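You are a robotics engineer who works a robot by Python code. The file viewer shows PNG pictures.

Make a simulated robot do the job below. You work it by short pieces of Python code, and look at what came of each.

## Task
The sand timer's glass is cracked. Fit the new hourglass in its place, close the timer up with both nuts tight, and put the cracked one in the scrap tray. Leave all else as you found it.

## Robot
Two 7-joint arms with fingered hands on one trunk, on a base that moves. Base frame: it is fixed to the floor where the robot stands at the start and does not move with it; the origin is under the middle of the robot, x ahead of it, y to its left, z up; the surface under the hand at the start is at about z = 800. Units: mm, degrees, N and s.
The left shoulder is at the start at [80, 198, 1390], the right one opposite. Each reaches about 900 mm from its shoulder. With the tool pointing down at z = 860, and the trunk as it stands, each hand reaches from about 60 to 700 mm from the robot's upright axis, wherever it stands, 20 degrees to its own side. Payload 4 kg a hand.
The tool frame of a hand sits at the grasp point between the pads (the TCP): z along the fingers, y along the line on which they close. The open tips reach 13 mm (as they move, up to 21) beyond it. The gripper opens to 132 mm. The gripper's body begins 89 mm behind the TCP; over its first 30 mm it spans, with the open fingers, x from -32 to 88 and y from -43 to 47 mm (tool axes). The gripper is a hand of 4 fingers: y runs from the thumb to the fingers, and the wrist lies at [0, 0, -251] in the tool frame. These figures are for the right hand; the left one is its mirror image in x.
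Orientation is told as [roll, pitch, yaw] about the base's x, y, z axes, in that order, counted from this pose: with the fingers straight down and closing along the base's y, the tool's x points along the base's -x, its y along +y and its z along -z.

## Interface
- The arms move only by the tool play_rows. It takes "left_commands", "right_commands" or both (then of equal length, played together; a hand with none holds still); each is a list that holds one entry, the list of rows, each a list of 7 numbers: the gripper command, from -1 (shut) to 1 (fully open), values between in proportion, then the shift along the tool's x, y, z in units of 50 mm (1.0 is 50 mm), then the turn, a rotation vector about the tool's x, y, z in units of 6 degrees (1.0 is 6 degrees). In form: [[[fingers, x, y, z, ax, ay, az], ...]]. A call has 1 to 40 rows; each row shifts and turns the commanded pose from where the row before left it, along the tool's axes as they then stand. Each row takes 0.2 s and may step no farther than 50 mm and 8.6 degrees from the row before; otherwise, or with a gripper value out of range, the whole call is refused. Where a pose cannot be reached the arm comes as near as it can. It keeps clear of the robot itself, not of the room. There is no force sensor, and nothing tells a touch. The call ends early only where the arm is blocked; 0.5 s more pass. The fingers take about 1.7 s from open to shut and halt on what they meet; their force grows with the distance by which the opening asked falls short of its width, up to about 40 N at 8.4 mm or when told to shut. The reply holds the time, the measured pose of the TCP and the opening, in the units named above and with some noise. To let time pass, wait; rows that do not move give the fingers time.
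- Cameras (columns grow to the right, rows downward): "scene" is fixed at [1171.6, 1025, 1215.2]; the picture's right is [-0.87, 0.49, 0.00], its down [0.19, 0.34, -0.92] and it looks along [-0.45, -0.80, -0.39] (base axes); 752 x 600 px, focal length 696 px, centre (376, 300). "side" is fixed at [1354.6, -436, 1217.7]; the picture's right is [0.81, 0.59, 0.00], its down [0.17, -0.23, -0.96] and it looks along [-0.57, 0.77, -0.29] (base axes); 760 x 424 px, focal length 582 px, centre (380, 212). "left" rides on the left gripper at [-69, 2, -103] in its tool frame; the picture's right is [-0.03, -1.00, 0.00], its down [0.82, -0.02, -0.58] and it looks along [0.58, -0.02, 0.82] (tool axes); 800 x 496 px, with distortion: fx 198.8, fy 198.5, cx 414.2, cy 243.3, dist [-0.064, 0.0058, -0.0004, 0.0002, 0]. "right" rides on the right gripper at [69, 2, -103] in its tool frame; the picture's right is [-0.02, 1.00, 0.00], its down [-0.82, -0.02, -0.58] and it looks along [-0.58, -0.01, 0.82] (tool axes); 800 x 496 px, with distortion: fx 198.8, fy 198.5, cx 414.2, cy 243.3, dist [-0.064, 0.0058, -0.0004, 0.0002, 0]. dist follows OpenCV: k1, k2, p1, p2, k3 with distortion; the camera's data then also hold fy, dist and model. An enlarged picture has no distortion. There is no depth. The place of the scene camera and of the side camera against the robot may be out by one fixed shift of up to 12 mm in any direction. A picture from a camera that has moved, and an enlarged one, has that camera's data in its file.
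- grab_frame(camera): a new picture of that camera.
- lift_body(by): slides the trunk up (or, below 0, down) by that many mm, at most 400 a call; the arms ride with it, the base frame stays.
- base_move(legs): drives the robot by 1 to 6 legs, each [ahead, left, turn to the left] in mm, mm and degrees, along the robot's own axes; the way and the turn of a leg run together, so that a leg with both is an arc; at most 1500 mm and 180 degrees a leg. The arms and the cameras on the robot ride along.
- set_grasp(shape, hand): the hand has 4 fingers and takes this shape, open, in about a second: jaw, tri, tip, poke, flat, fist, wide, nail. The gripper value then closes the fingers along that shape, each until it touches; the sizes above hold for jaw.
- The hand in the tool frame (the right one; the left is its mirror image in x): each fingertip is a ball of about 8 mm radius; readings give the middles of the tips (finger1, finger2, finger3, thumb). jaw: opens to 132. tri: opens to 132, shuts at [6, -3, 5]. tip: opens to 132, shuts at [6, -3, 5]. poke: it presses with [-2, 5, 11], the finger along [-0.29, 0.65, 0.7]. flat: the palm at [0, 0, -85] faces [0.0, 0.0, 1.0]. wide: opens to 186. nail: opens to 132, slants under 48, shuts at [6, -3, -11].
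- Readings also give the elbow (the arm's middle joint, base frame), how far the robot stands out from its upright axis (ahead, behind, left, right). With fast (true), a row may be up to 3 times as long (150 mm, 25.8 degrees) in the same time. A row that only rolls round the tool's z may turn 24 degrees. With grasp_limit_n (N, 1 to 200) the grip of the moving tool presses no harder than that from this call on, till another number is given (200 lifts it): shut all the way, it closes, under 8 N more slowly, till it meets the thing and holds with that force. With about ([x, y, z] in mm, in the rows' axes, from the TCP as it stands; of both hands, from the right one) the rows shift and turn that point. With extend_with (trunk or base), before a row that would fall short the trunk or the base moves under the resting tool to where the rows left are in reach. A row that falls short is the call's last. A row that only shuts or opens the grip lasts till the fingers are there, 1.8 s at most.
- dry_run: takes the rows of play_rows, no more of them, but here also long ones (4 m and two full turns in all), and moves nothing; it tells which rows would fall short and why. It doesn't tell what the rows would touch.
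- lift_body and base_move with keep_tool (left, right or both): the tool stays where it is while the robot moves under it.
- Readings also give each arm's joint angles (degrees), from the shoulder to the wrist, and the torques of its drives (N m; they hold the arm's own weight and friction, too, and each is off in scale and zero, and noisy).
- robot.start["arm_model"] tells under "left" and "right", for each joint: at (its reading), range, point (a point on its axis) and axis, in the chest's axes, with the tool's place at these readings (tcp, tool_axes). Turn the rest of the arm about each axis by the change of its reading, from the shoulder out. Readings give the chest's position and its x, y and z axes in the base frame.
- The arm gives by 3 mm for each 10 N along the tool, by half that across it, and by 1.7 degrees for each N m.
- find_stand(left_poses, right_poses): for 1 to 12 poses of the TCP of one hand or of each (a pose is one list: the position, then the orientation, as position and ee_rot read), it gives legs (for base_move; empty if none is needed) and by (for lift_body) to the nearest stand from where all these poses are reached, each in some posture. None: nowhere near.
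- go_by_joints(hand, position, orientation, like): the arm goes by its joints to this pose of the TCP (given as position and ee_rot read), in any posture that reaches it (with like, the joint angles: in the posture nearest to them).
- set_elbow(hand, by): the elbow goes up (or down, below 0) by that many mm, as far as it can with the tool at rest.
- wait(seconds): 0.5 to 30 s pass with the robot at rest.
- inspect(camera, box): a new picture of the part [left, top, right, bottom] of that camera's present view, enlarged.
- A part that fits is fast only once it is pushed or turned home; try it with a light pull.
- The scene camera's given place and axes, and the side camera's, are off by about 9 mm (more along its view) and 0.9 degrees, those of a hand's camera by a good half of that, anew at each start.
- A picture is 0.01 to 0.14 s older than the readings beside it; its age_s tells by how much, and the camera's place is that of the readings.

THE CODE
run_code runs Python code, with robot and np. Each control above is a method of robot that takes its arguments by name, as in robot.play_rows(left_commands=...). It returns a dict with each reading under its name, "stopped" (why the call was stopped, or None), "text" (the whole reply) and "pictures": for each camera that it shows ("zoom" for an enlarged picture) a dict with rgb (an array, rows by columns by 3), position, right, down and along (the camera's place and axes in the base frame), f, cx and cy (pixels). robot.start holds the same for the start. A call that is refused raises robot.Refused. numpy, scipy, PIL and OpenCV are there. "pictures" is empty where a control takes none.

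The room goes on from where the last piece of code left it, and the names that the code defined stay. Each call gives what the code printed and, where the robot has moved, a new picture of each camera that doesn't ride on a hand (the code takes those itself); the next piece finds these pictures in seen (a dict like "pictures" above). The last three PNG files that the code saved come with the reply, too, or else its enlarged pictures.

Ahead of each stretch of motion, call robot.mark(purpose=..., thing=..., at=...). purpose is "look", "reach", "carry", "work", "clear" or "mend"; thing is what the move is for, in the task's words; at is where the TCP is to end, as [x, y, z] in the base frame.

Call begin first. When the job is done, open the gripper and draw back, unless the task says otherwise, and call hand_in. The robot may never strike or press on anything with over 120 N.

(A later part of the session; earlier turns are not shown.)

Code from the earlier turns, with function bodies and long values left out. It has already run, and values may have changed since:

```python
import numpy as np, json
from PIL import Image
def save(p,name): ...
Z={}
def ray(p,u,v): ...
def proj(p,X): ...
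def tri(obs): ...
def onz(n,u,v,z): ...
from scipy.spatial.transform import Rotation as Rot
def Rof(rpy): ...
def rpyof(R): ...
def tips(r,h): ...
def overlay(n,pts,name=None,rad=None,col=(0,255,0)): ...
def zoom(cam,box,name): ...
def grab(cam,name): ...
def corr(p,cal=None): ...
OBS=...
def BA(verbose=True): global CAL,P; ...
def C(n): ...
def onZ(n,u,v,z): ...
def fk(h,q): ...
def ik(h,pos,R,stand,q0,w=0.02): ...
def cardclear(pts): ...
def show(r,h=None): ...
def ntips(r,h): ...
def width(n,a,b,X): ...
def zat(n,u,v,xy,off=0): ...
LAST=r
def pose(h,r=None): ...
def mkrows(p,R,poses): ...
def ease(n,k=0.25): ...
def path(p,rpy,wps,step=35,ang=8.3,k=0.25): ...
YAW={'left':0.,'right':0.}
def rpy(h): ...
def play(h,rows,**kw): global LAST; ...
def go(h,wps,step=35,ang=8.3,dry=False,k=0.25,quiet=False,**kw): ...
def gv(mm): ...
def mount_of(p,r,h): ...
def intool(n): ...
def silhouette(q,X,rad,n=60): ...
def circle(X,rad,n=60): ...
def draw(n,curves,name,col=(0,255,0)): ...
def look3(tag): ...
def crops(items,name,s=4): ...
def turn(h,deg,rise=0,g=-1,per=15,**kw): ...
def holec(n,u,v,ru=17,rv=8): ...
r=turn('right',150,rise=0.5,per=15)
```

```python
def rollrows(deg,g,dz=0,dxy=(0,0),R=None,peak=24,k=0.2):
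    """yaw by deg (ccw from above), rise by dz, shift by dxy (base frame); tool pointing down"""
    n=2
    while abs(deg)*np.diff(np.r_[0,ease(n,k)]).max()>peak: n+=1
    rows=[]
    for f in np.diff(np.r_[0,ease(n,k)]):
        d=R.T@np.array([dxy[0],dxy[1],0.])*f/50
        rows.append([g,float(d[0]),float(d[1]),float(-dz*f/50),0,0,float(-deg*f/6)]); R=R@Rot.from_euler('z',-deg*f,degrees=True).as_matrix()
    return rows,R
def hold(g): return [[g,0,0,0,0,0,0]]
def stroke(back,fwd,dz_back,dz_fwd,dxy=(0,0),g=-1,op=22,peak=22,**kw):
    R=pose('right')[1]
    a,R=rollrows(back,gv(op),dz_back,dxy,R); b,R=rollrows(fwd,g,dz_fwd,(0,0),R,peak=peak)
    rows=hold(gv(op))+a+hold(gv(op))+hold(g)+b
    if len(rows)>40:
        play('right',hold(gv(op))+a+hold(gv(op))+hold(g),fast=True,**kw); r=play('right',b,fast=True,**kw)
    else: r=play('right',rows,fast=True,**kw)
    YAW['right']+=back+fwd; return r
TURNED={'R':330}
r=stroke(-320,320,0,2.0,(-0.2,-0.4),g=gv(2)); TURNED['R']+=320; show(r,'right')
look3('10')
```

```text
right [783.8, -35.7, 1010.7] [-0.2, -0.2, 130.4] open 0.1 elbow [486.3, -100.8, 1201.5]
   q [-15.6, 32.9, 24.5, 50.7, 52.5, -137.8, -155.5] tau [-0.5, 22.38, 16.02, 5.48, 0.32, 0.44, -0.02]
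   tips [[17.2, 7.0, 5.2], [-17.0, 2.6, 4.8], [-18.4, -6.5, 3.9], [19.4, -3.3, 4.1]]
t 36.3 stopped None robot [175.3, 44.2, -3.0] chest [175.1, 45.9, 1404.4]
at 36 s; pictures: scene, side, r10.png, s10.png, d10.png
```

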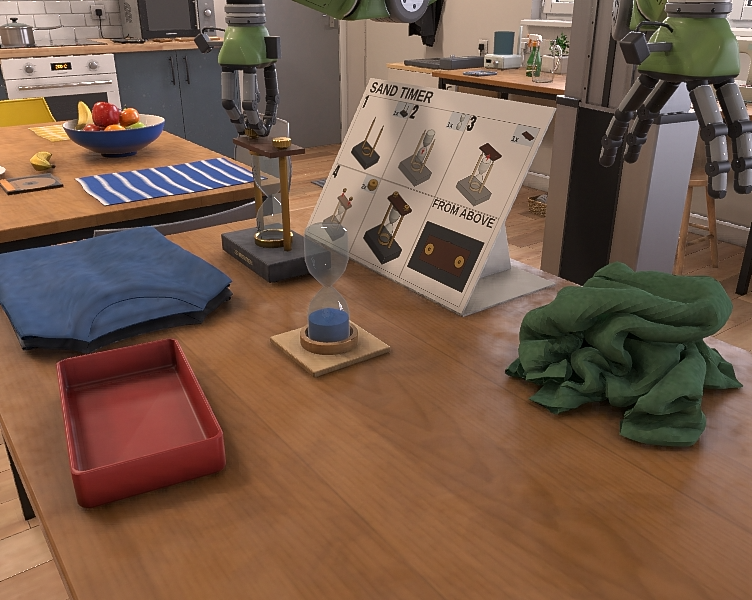

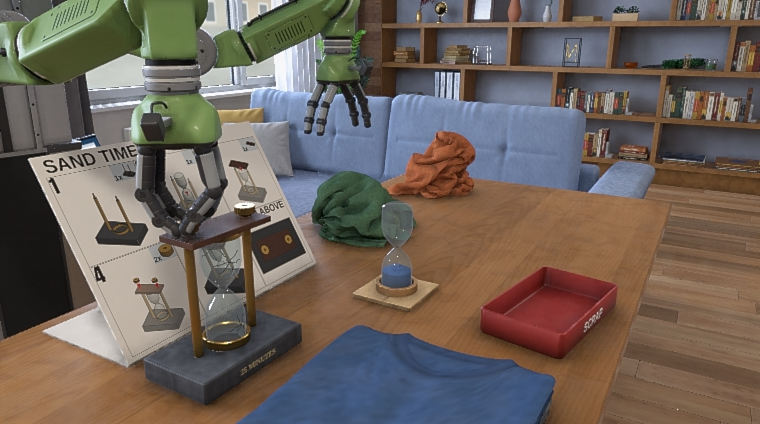

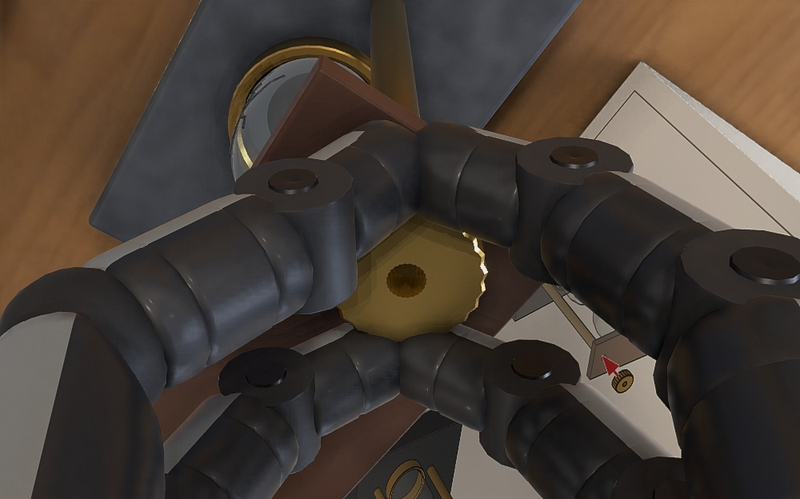

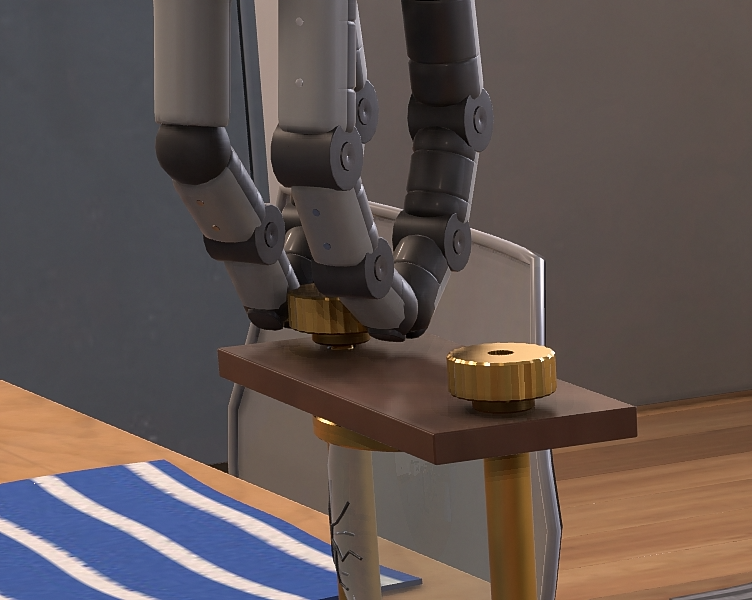

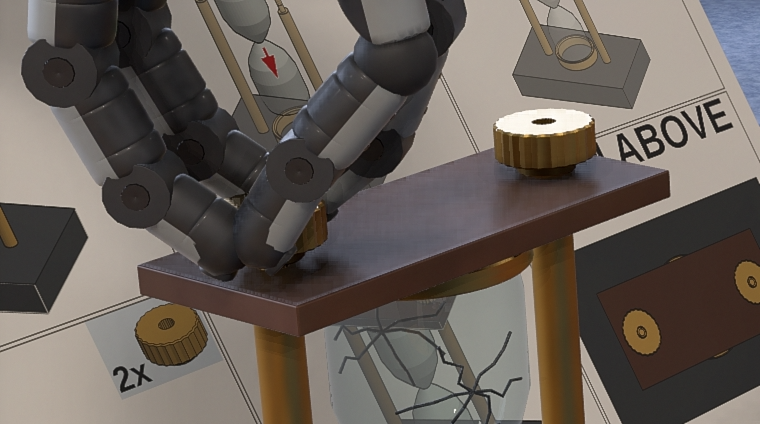

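```python
def edges(n,u0,u1,v0,v1):
    g=np.asarray(Z[n]['rgb']).astype(float)[v0:v1,u0:u1].mean((1,2)); d=np.diff(g); i=int(np.argmin(d))
    w=-np.minimum(d[max(i-1,0):i+2],0); return round(v0+0.5+(w*np.arange(max(i-1,0),max(i-1,0)+len(w))).sum()/w.sum(),2)
for n in ('s5','s8','s9','s10'):
    e=edges(n,318,334,312,346); print(n,e,round((edges('s5',318,334,312,346)-e)/3.6,2))
crops([(n,(280,270,400,365)) for n in ('s5','s9','s10')],'b.png',4)
```

```text
s5 339.16 0.0
s8 337.5 0.46
s9 335.8 0.93
s10 332.72 1.79
at 36 s; pictures: b.png
```

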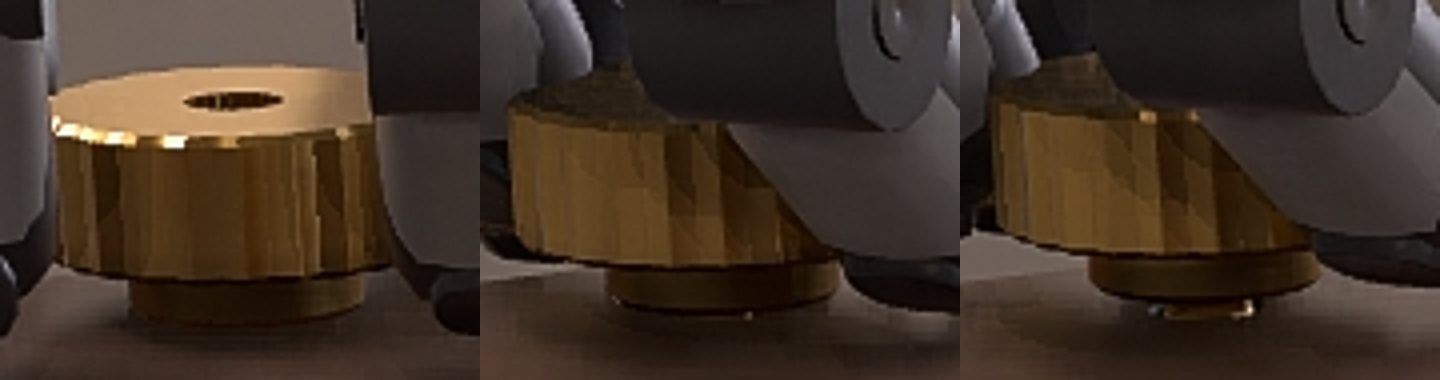

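```python
E0=edges('s5',318,334,312,346); k=11
def nutR_h(n,guess): 
    v=int(E0-guess*3.6); return round((E0-edges(n,318,334,v-12,v+6))/3.6,2)
for i in range(3):
    j7=LAST['right_joint angles'][6]; back=-(165-j7); fwd=328
    r=stroke(back,fwd,-1.1,2.0,g=gv(2)); TURNED['R']+=fwd
    look3(str(k)); h=nutR_h('s%d'%k,TURNED['R']/360); c=holec('s%d'%k,502,353)
    print(k,TURNED['R'],'expect',round(TURNED['R']/360,2),'h',h,'other',c); show(r,'right'); k+=1
    if abs(h-TURNED['R']/360)>0.4 or abs(c[0]-500.3)>4 or r['stopped']: break
```

```text
11 978 expect 2.72 h 2.68 other (np.float64(500.26), np.float64(352.24))
right [784.0, -36.5, 1011.1] [-0.3, 0.2, 137.5] open 0.1 elbow [482.4, -105.0, 1208.3]
   q [-15.6, 30.2, 30.9, 46.1, 50.8, -135.6, -164.2] tau [0.46, 22.49, 15.85, 6.09, -0.28, -0.36, -0.07]
   tips [[18.4, 6.8, 4.9], [-16.8, 4.7, 3.8], [-17.6, -5.1, 4.3], [19.4, -3.3, 4.1]]
t 46.2 stopped None robot [175.3, 44.3, -3.0] chest [176.4, 45.1, 1403.0]
12 1306 expect 3.63 h 3.6 other (np.float64(500.29), np.float64(352.26))
right [784.3, -37.6, 1012.2] [-0.2, 0.4, 136.4] open 0.1 elbow [483.8, -102.3, 1209.7]
   q [-15.8, 30.7, 30.6, 45.8, 50.6, -135.7, -162.9] tau [0.15, 22.34, 14.87, 6.74, 0.28, 0.47, -0.06]
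   tips [[17.7, 6.1, 5.4], [-17.6, 4.2, 4.2], [-17.7, -4.7, 4.8], [18.6, -2.9, 3.1]]
t 55.7 stopped None robot [175.3, 44.3, -3.0] chest [175.0, 44.8, 1402.6]
13 1634 expect 4.54 h 4.08 other (np.float64(500.26), np.float64(352.26))
right [784.0, -37.4, 1012.2] [0.1, 0.1, 136.5] open 0.1 elbow [483.9, -103.8, 1211.0]
   q [-15.7, 31.2, 30.3, 45.3, 50.8, -135.8, -163.0] tau [1.15, 21.85, 13.72, 5.12, -0.15, 0.2, -0.12]
   tips [[18.2, 6.7, 7.0], [-18.1, 5.7, 3.7], [-17.8, -3.7, 4.8], [18.9, 0.3, 2.4]]
t 65.7 stopped None robot [175.3, 44.2, -3.0] chest [174.4, 44.5, 1403.1]
at 66 s; pictures: scene, side, r13.png, s13.png, d13.png
```

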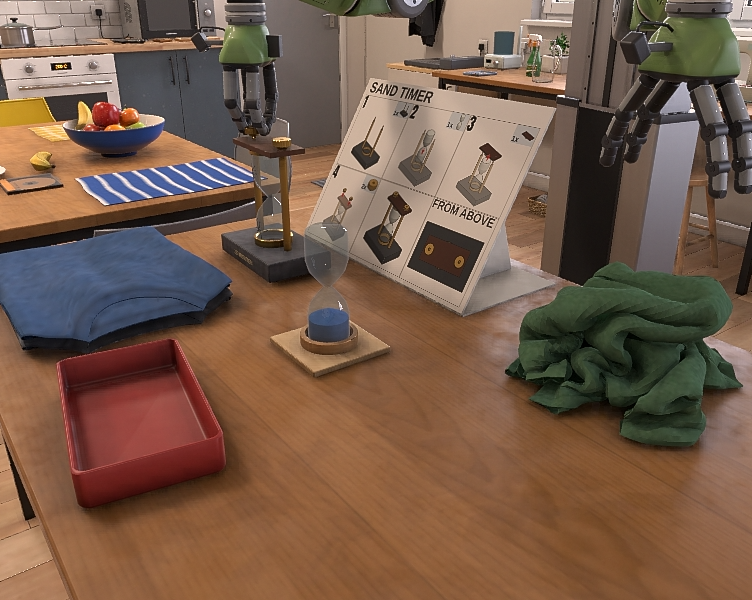

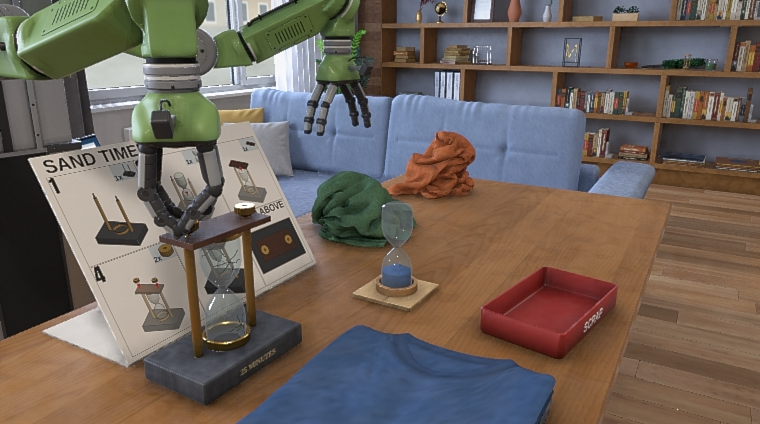

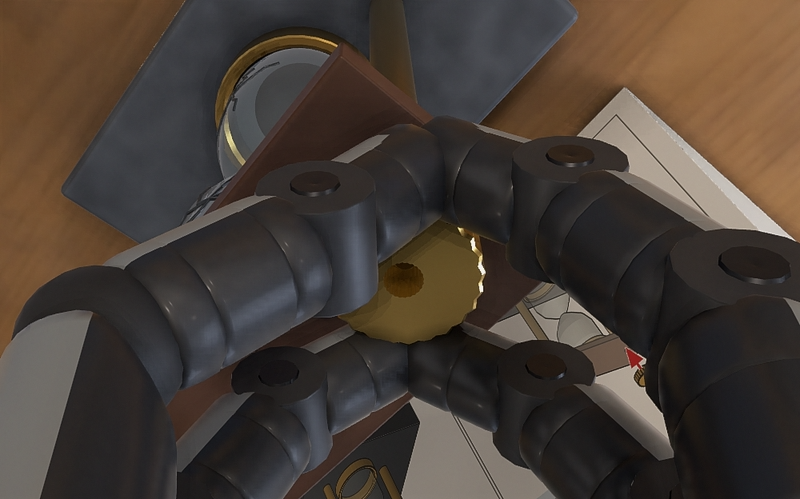

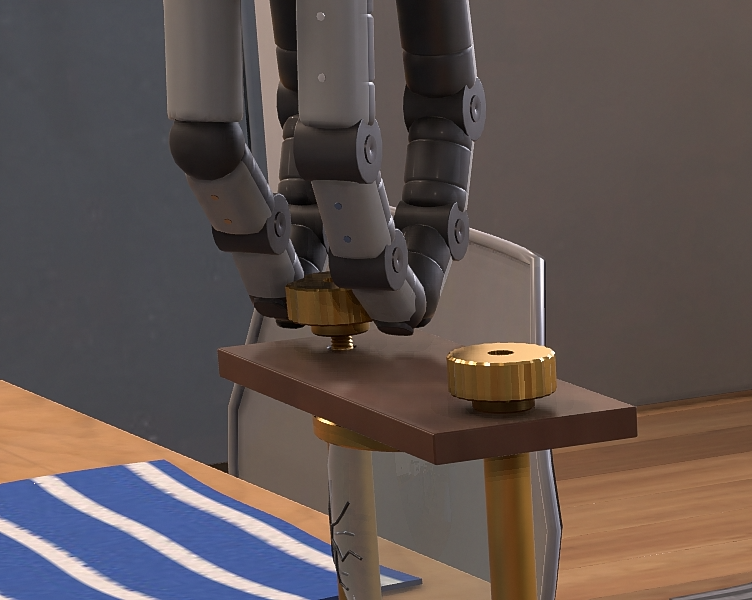

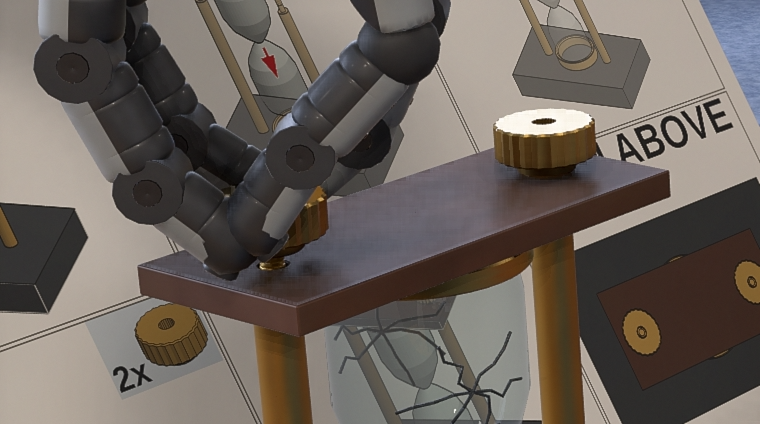

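```python
robot.mark(purpose='carry',thing='right nut',at=[784,-37,1017])
r=play('right',[[gv(2),0,0,-2/50,0,0,0]]*2); show(r,'right'); look3('14')
print(nutR_h('s14',8),holec('s14',502,353))
crops([(n,(280,255,400,365)) for n in ('s12','s13','s14')],'b.png',4)
```

```text
right [785.1, -35.0, 1016.5] [0.0, 0.1, 136.5] open 0.1 elbow [485.3, -106.8, 1214.3]
   q [-15.7, 31.1, 31.0, 45.2, 51.4, -136.6, -162.3] tau [0.75, 20.39, 13.05, 4.81, -0.24, -0.18, 0.04]
   tips [[18.2, 6.7, 7.0], [-17.7, 5.3, 4.3], [-17.8, -3.7, 4.8], [18.9, 0.3, 2.4]]
t 66.5 stopped None robot [175.3, 44.3, -3.0] chest [174.9, 44.8, 1403.1]
7.24 (np.float64(500.3), np.float64(352.27))
at 66 s; pictures: scene, side, s14.png, d14.png, b.png
```

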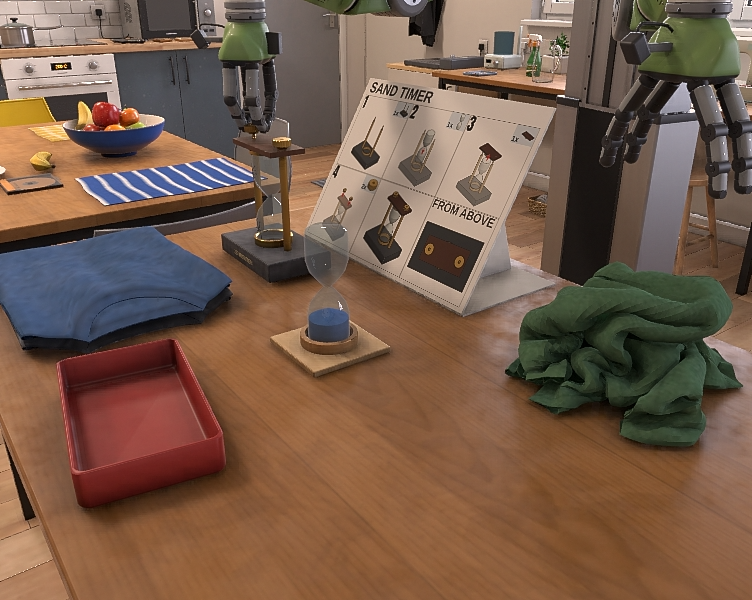

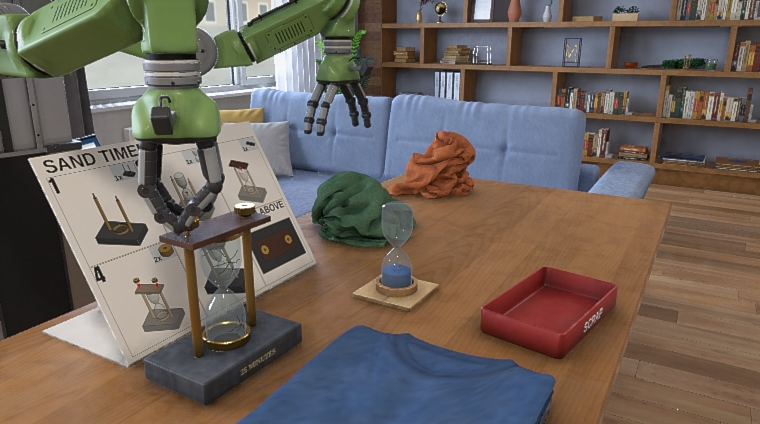

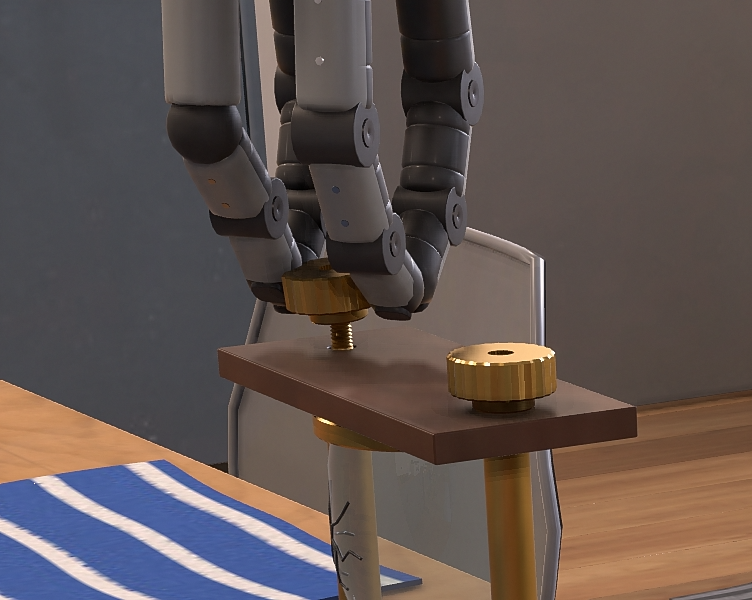

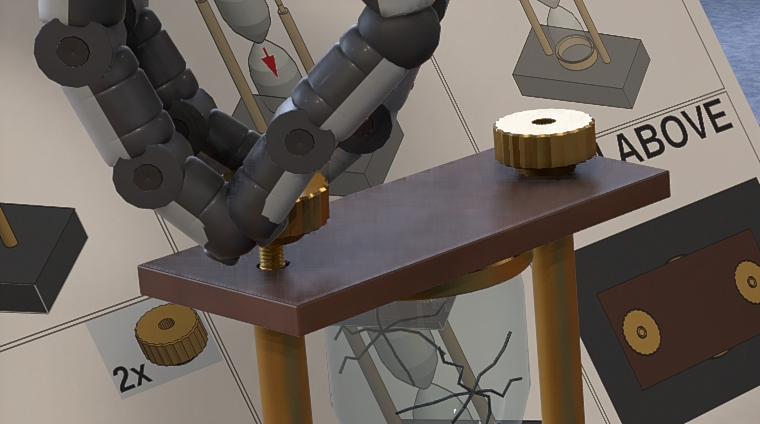

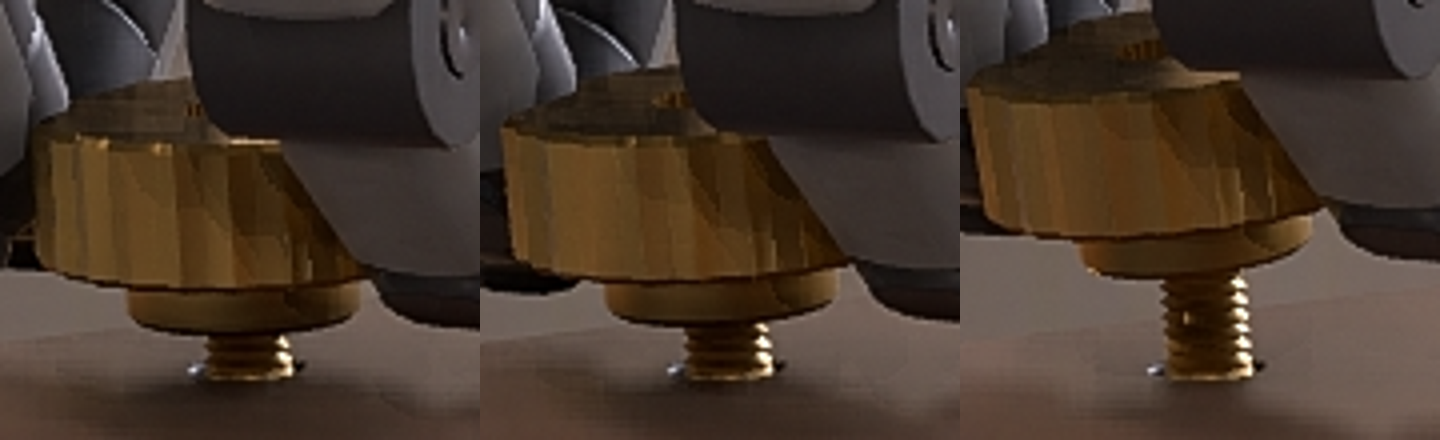

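```python
robot.mark(purpose='carry',thing='right nut',at=[784,-37,1035])
r=play('right',[[gv(2),0,0,-d/50,0,0,0] for d in (3,4,5,6)]); show(r,'right')
zoom('right',[340,165,500,285],'r15'); zoom('scene',[195,70,325,170],'s15'); zoom('side',[130,170,290,259],'d15')
stand=list(LAST['chest position'])+[-3]
for pos in ([745,-165,817],[790,-160,817],[700,-185,817],[745,-165,900]):
    q,e,pts=ik('right',np.array(pos),Rof([0,0,0]),stand,np.array(LAST['right_joint angles'])); print(pos,q.round(),round(e,1),'elbow',pts[3].round(),'clear',round(cardclear(pts)))
print('shirt',[onZ('r2',u,v,805) for u,v in [(346,212),(400,203),(470,195),(485,215)]])
print('table end',[onZ('r2',u,v,800) for u,v in [(233,2),(280,110),(322,200)]])
print('chair',[tri([(C('r2'),262,96),(C('r1'),222,108)]),tri([(C('r2'),195,126),(C('r1'),172,133)])])
```

```text
right [784.3, -34.6, 1034.9] [0.0, 0.1, 136.4] open 0.1 elbow [488.8, -102.5, 1221.2]
   q [-15.7, 31.1, 33.9, 44.0, 53.8, -140.0, -159.8] tau [1.31, 21.11, 12.79, 4.85, -0.29, -0.17, -0.13]
   tips [[18.2, 6.7, 7.0], [-17.5, 6.0, 4.1], [-17.8, -3.7, 4.8], [18.9, 0.3, 2.4]]
t 67.7 stopped None robot [175.3, 44.2, -3.0] chest [174.8, 44.8, 1403.1]
[745, -165, 817] [ -2.  23.  22.  35.  29. -96. -62.] 0.0 elbow [ 450. -161. 1155.] clear 76
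[790, -160, 817] [ -3.  48.   2.  20.  24. -82. -67.] 0.0 elbow [ 517. -159. 1209.] clear 113
[700, -185, 817] [   0.    9.   29.   47.   32. -103.  -61.] 0.0 elbow [ 399. -167. 1128.] clear 81
[745, -165, 900] [  -2.   16.   32.   47.   40. -118.  -51.] 0.0 elbow [ 438. -161. 1157.] clear 93
shirt [array([ 924.1, -162.3,  805. ]), array([911.7, -23.6, 805. ]), array([904.4, 145.5, 805. ]), array([961.5, 188.4, 805. ])]
table end [array([ 533.1, -253.8,  800. ]), array([ 693.5, -237.2,  800. ]), array([ 888.7, -215.2,  800. ])]
chair [(array([ 654.2, -328.6,  697.4]), [1.1, 1.1]), (array([ 678.2, -792. ,  453.5]), [2.4, 2.4])]
at 68 s; pictures: scene, side, r15.png, s15.png, d15.png
```

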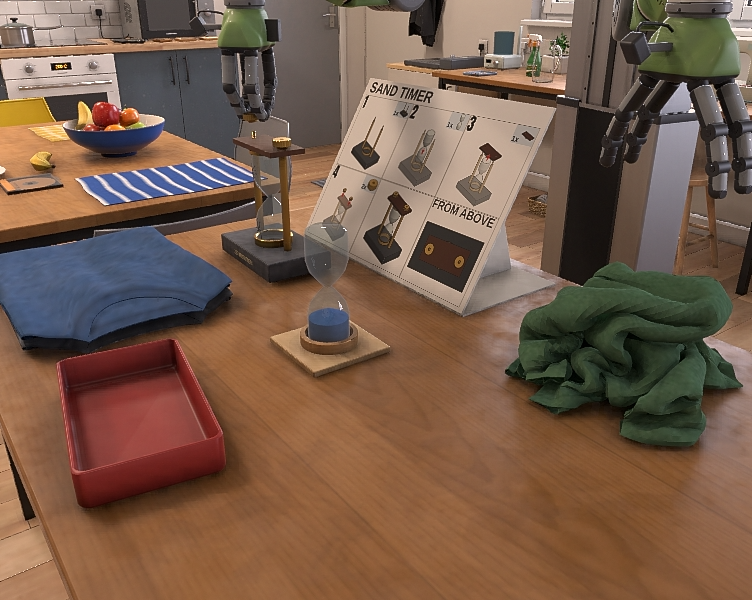

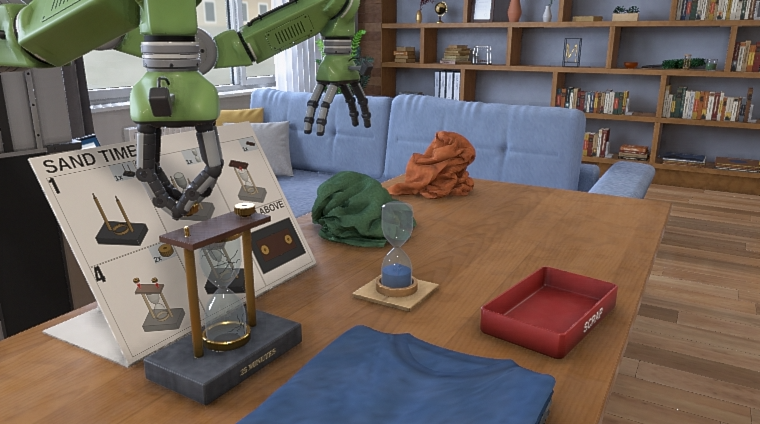

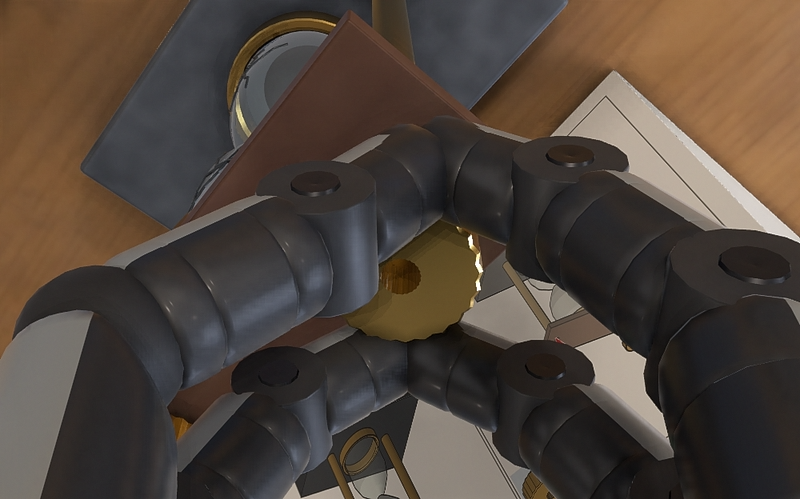

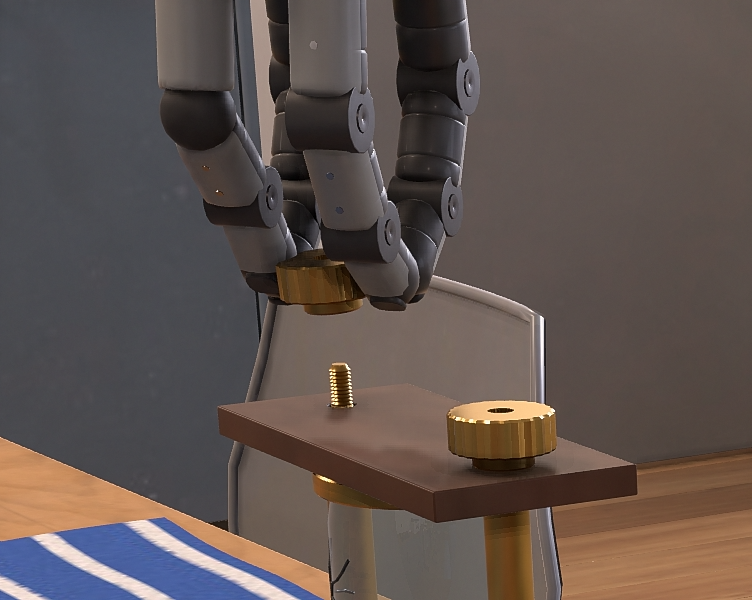

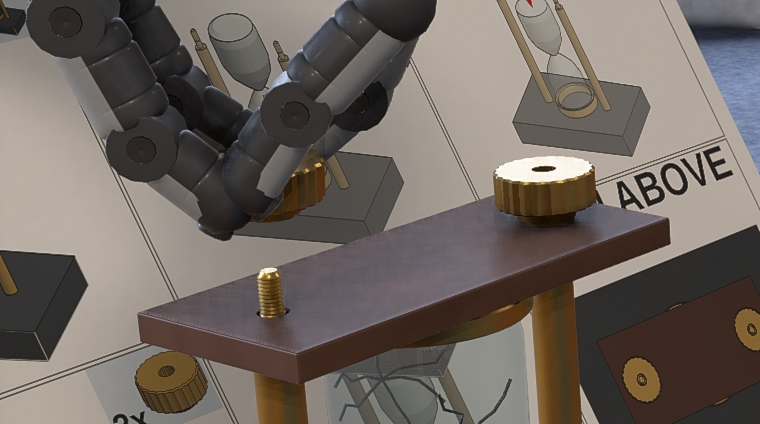

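```python
OBS['pinR']=[('s15',340.5,364),('d15',268,270)]
print('pin',tri([(C(n),u,v) for n,u,v in OBS['pinR']]))
robot.mark(purpose='carry',thing='right nut',at=[790,-142,818])
go('right',[([788,-110,1035],[0,0,110],gv(2)),([790,-142,1000],[0,0,90],gv(2)),([790,-142,828],[0,0,80],gv(2))],step=30)
zoom('right',[340,165,500,285],'r16'); zoom('side',[40,330,200,424],'d16')
```

```text
pin (array([ 784. ,  -36.8, 1004.6]), [0.0, 0.0])
right [791.6, -142.8, 826.8] [0.0, -0.1, 80.1] open 0.1 elbow [507.3, -151.2, 1206.8]
   q [-4.5, 44.2, 4.5, 24.1, 25.2, -86.3, -143.6] tau [0.94, 20.57, 12.4, 4.13, -0.21, -0.26, -0.06]
   tips [[18.2, 6.7, 7.0], [-17.8, 5.1, 4.5], [-17.8, -3.7, 4.8], [18.9, 0.3, 2.4]]
t 71.1 stopped None robot [175.3, 44.3, -3.0] chest [174.5, 42.9, 1410.0]
at 71 s; pictures: scene, side, r16.png, d16.png
```

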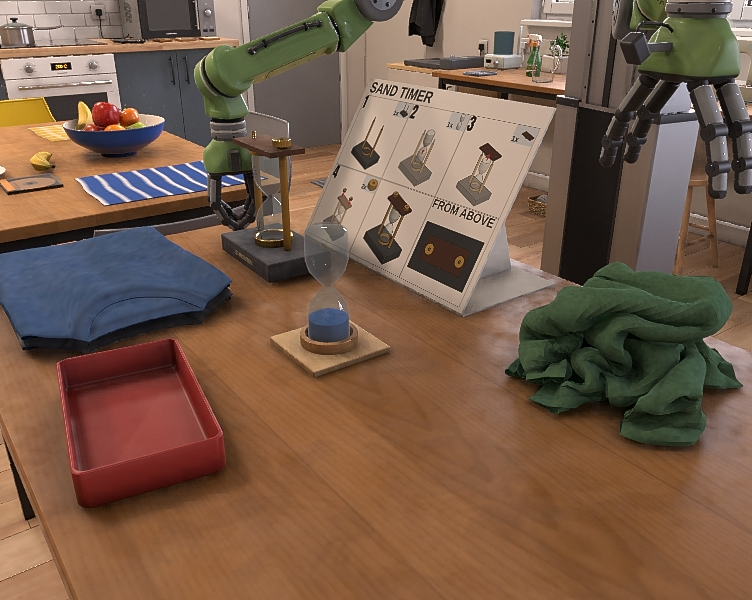

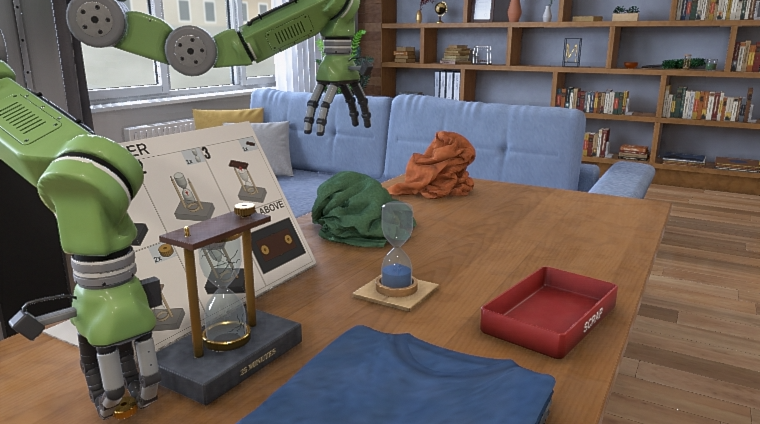

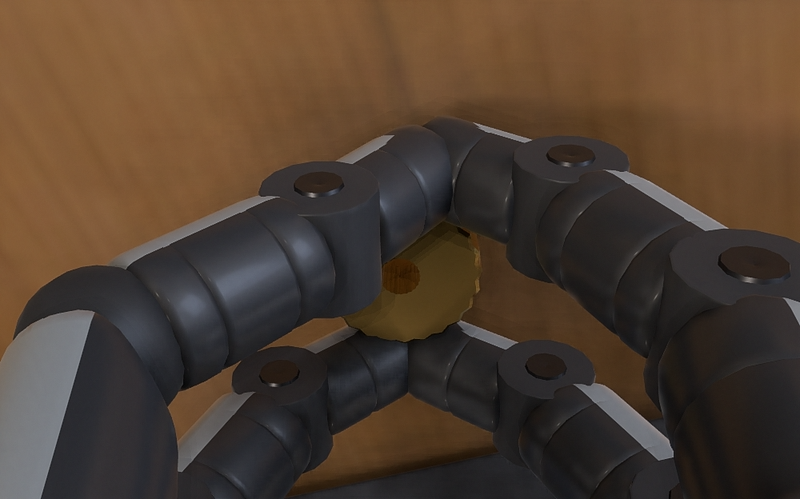

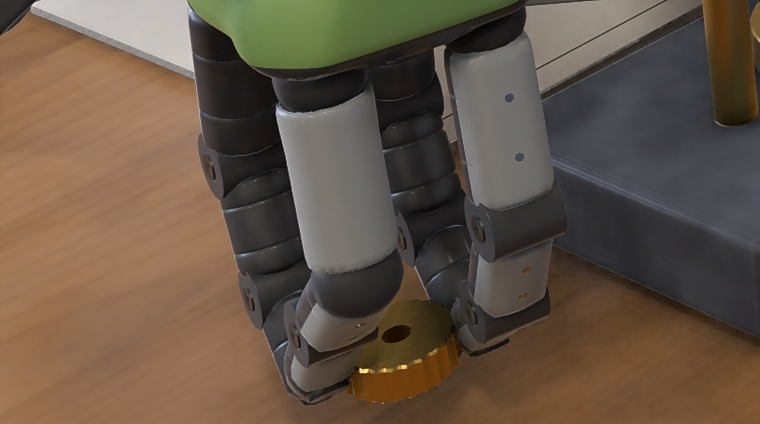

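```python
robot.mark(purpose='carry',thing='right nut',at=[791,-143,816.5])
r=play('right',[[gv(2),0,0,d/50,0,0,0] for d in (4,3.5,2,1)]); show(r,'right')
zoom('side',[40,335,200,424],'d17')
robot.mark(purpose='clear',thing='right nut',at=[791,-143,816.5])
r=play('right',hold(gv(24))); show(r,'right')
zoom('right',[340,165,500,285],'r18'); zoom('side',[40,335,200,424],'d18')
```

```text
right [792.0, -143.6, 817.0] [-0.1, -0.2, 80.1] open 0.1 elbow [523.0, -149.8, 1220.6]
   q [-4.4, 51.2, -2.6, 18.8, 22.8, -79.4, -146.3] tau [0.8, 21.06, 12.42, 4.56, -0.27, -0.09, 0.02]
   tips [[18.2, 6.7, 7.0], [-18.1, 6.5, 3.5], [-17.8, -3.7, 4.8], [18.9, 0.3, 2.4]]
t 72.4 stopped None robot [175.3, 44.3, -3.0] chest [175.5, 45.1, 1409.2]
right [793.6, -143.6, 816.7] [-0.1, -0.2, 80.1] open 17.9 elbow [523.9, -148.5, 1220.2]
   q [-4.5, 51.9, -3.4, 18.6, 22.6, -78.9, -146.3] tau [0.88, 20.95, 11.79, 3.44, -0.32, -0.26, -0.02]
   tips [[18.3, 7.2, 1.5], [-17.6, 6.2, 1.5], [-18.8, -8.4, 1.0], [18.2, -12.6, 2.4]]
t 73.8 stopped None robot [175.3, 44.2, -3.0] chest [175.5, 45.1, 1409.2]
at 74 s; pictures: scene, side, d17.png, r18.png, d18.png
```

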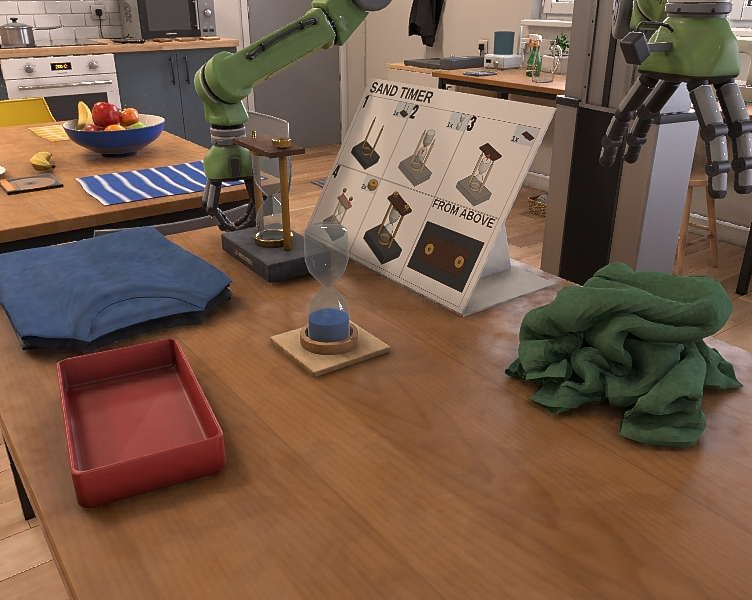

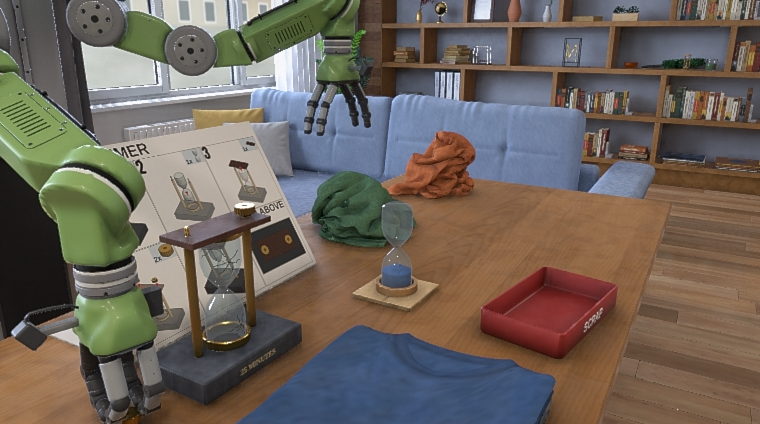

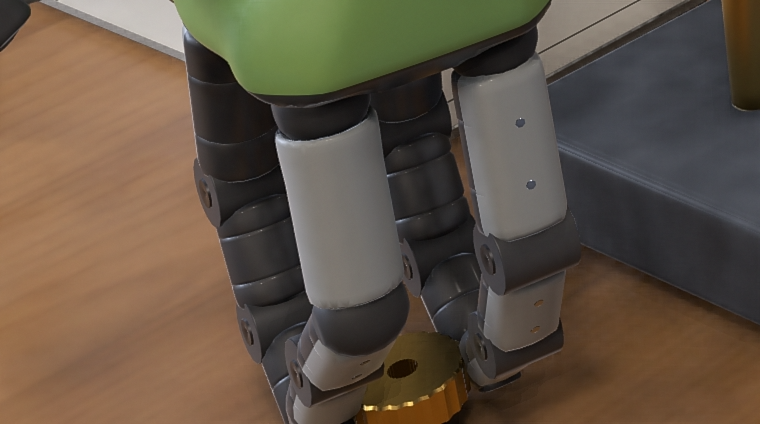

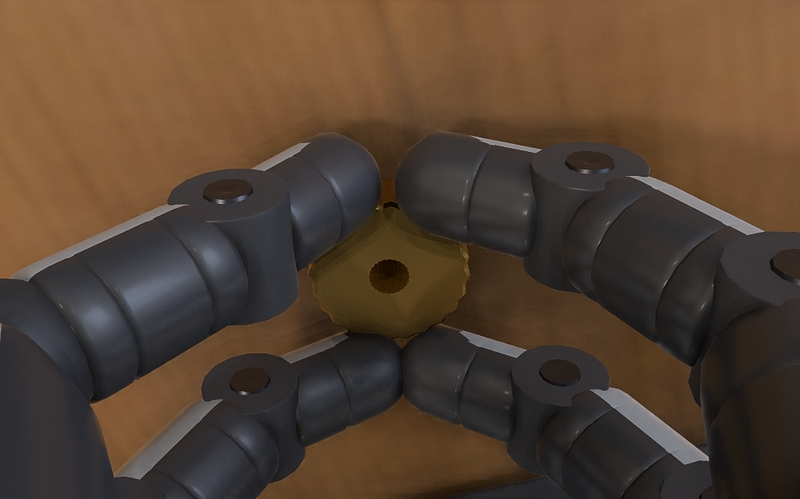

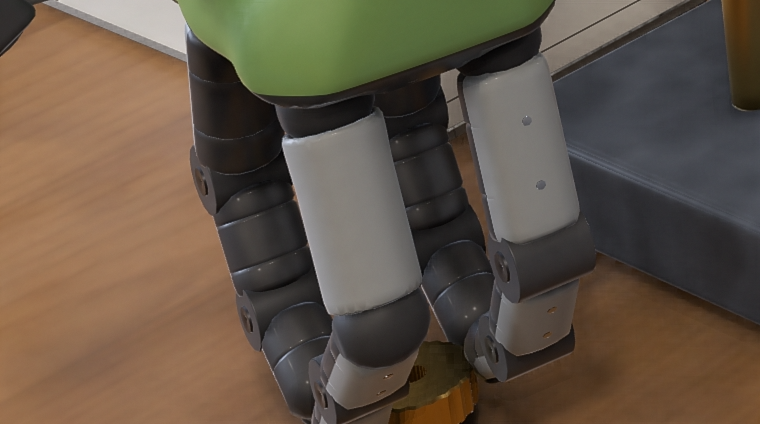

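```python
r=play('right',hold(gv(40))); show(r,'right')
zoom('right',[340,165,500,285],'r19'); zoom('side',[40,335,200,424],'d19')
```

```text
right [791.5, -141.8, 818.0] [-0.1, -0.2, 80.1] open 39.7 elbow [517.4, -149.9, 1218.3]
   q [-4.5, 50.4, -1.7, 19.1, 22.9, -79.8, -146.0] tau [1.22, 21.61, 11.01, 3.45, -0.23, -0.2, 0.05]
   tips [[17.5, 28.6, 5.8], [-18.4, 28.0, 4.5], [-18.1, -28.3, 6.1], [17.9, -28.0, 5.2]]
t 75.5 stopped None robot [175.3, 44.3, -3.0] chest [175.4, 45.1, 1409.2]
at 75 s; pictures: scene, side, r19.png, d19.png
```

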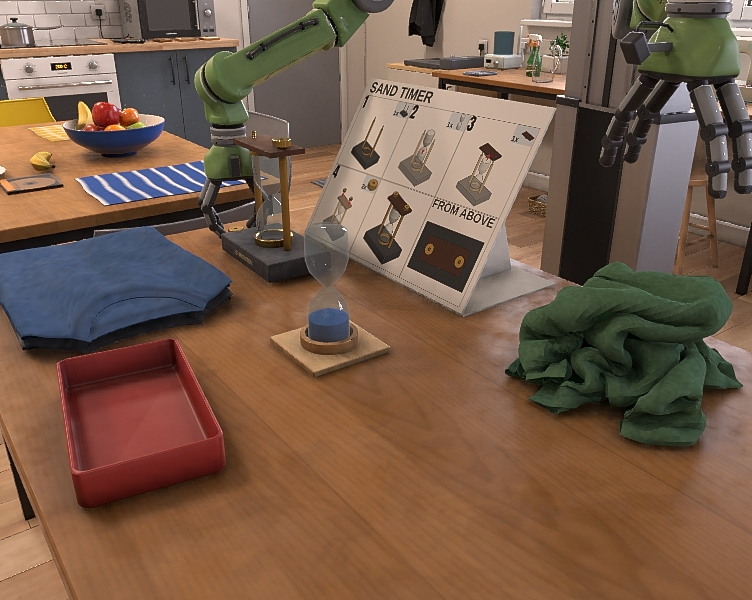

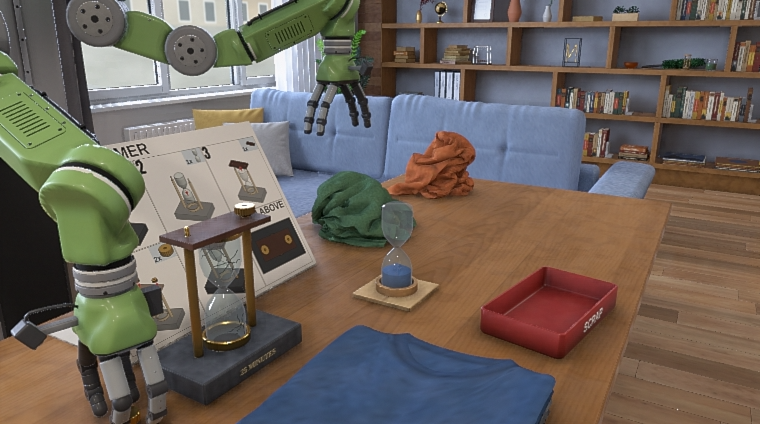

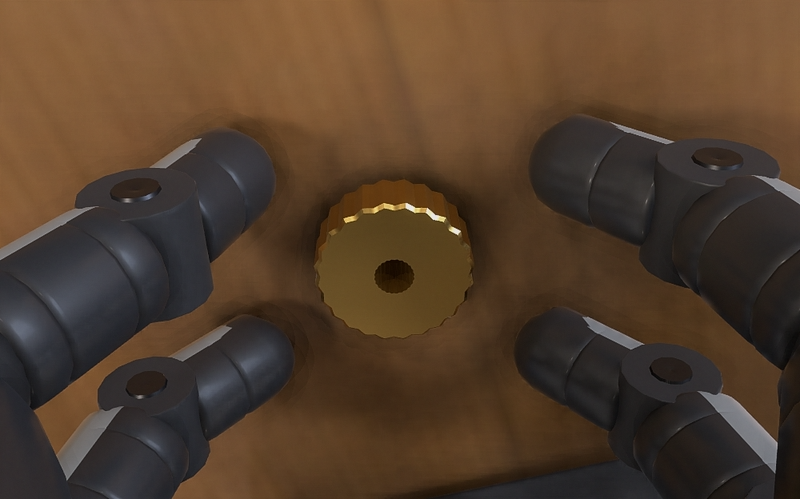

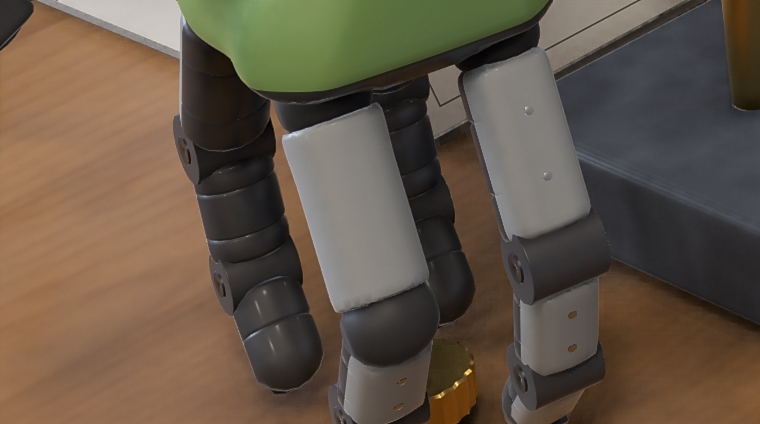

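```python
def intool_pt(n,u,v,z): 
    X=onz(corr(intool(n)),u,v,z); return X+([0,0.7,0] if Z[n]['cam']=='right' else 0)
p,R=pose('right'); X=intool_pt('r19',394,276,3.3); PARK={'R':p+R@X}; print(X,PARK)
robot.mark(purpose='reach',thing='left nut',at=[776,59,1028])
go('right',[([791.5,-142,860],[0,0,75],gv(40)),([790,-138,1010],[0,0,0],gv(32)),([783,-70,1055],[0,0,-70],gv(32)),([776.1,40,1050],[0,0,-165],gv(32)),([776.1,59,1028],[0,0,-185],gv(32))],step=35,ang=16,fast=True)
zoom('right',[340,165,500,285],'r20'); zoom('scene',[215,70,345,170],'s20'); zoom('side',[170,160,330,249],'d20')
```

```text
[ 0.7 -1.3  3.3] {'R': array([ 792.66794347, -142.70273025,  814.69985059])}
right [775.3, 58.4, 1026.5] [0.2, 0.0, 175.4] open 31.4 elbow [490.8, -57.9, 1307.2]
   q [-25.1, 36.6, 53.7, 1.2, 36.3, -111.7, 153.0] tau [1.66, 21.14, 13.24, 4.64, -0.1, -0.19, -0.04]
   tips [[17.7, 24.6, 5.5], [-17.9, 24.3, 5.0], [-18.8, -24.5, 5.2], [17.8, -23.1, 5.1]]
t 80.9 stopped None robot [175.3, 44.3, -3.0] chest [174.9, 46.3, 1404.8]
at 81 s; pictures: scene, side, r20.png, s20.png, d20.png
```

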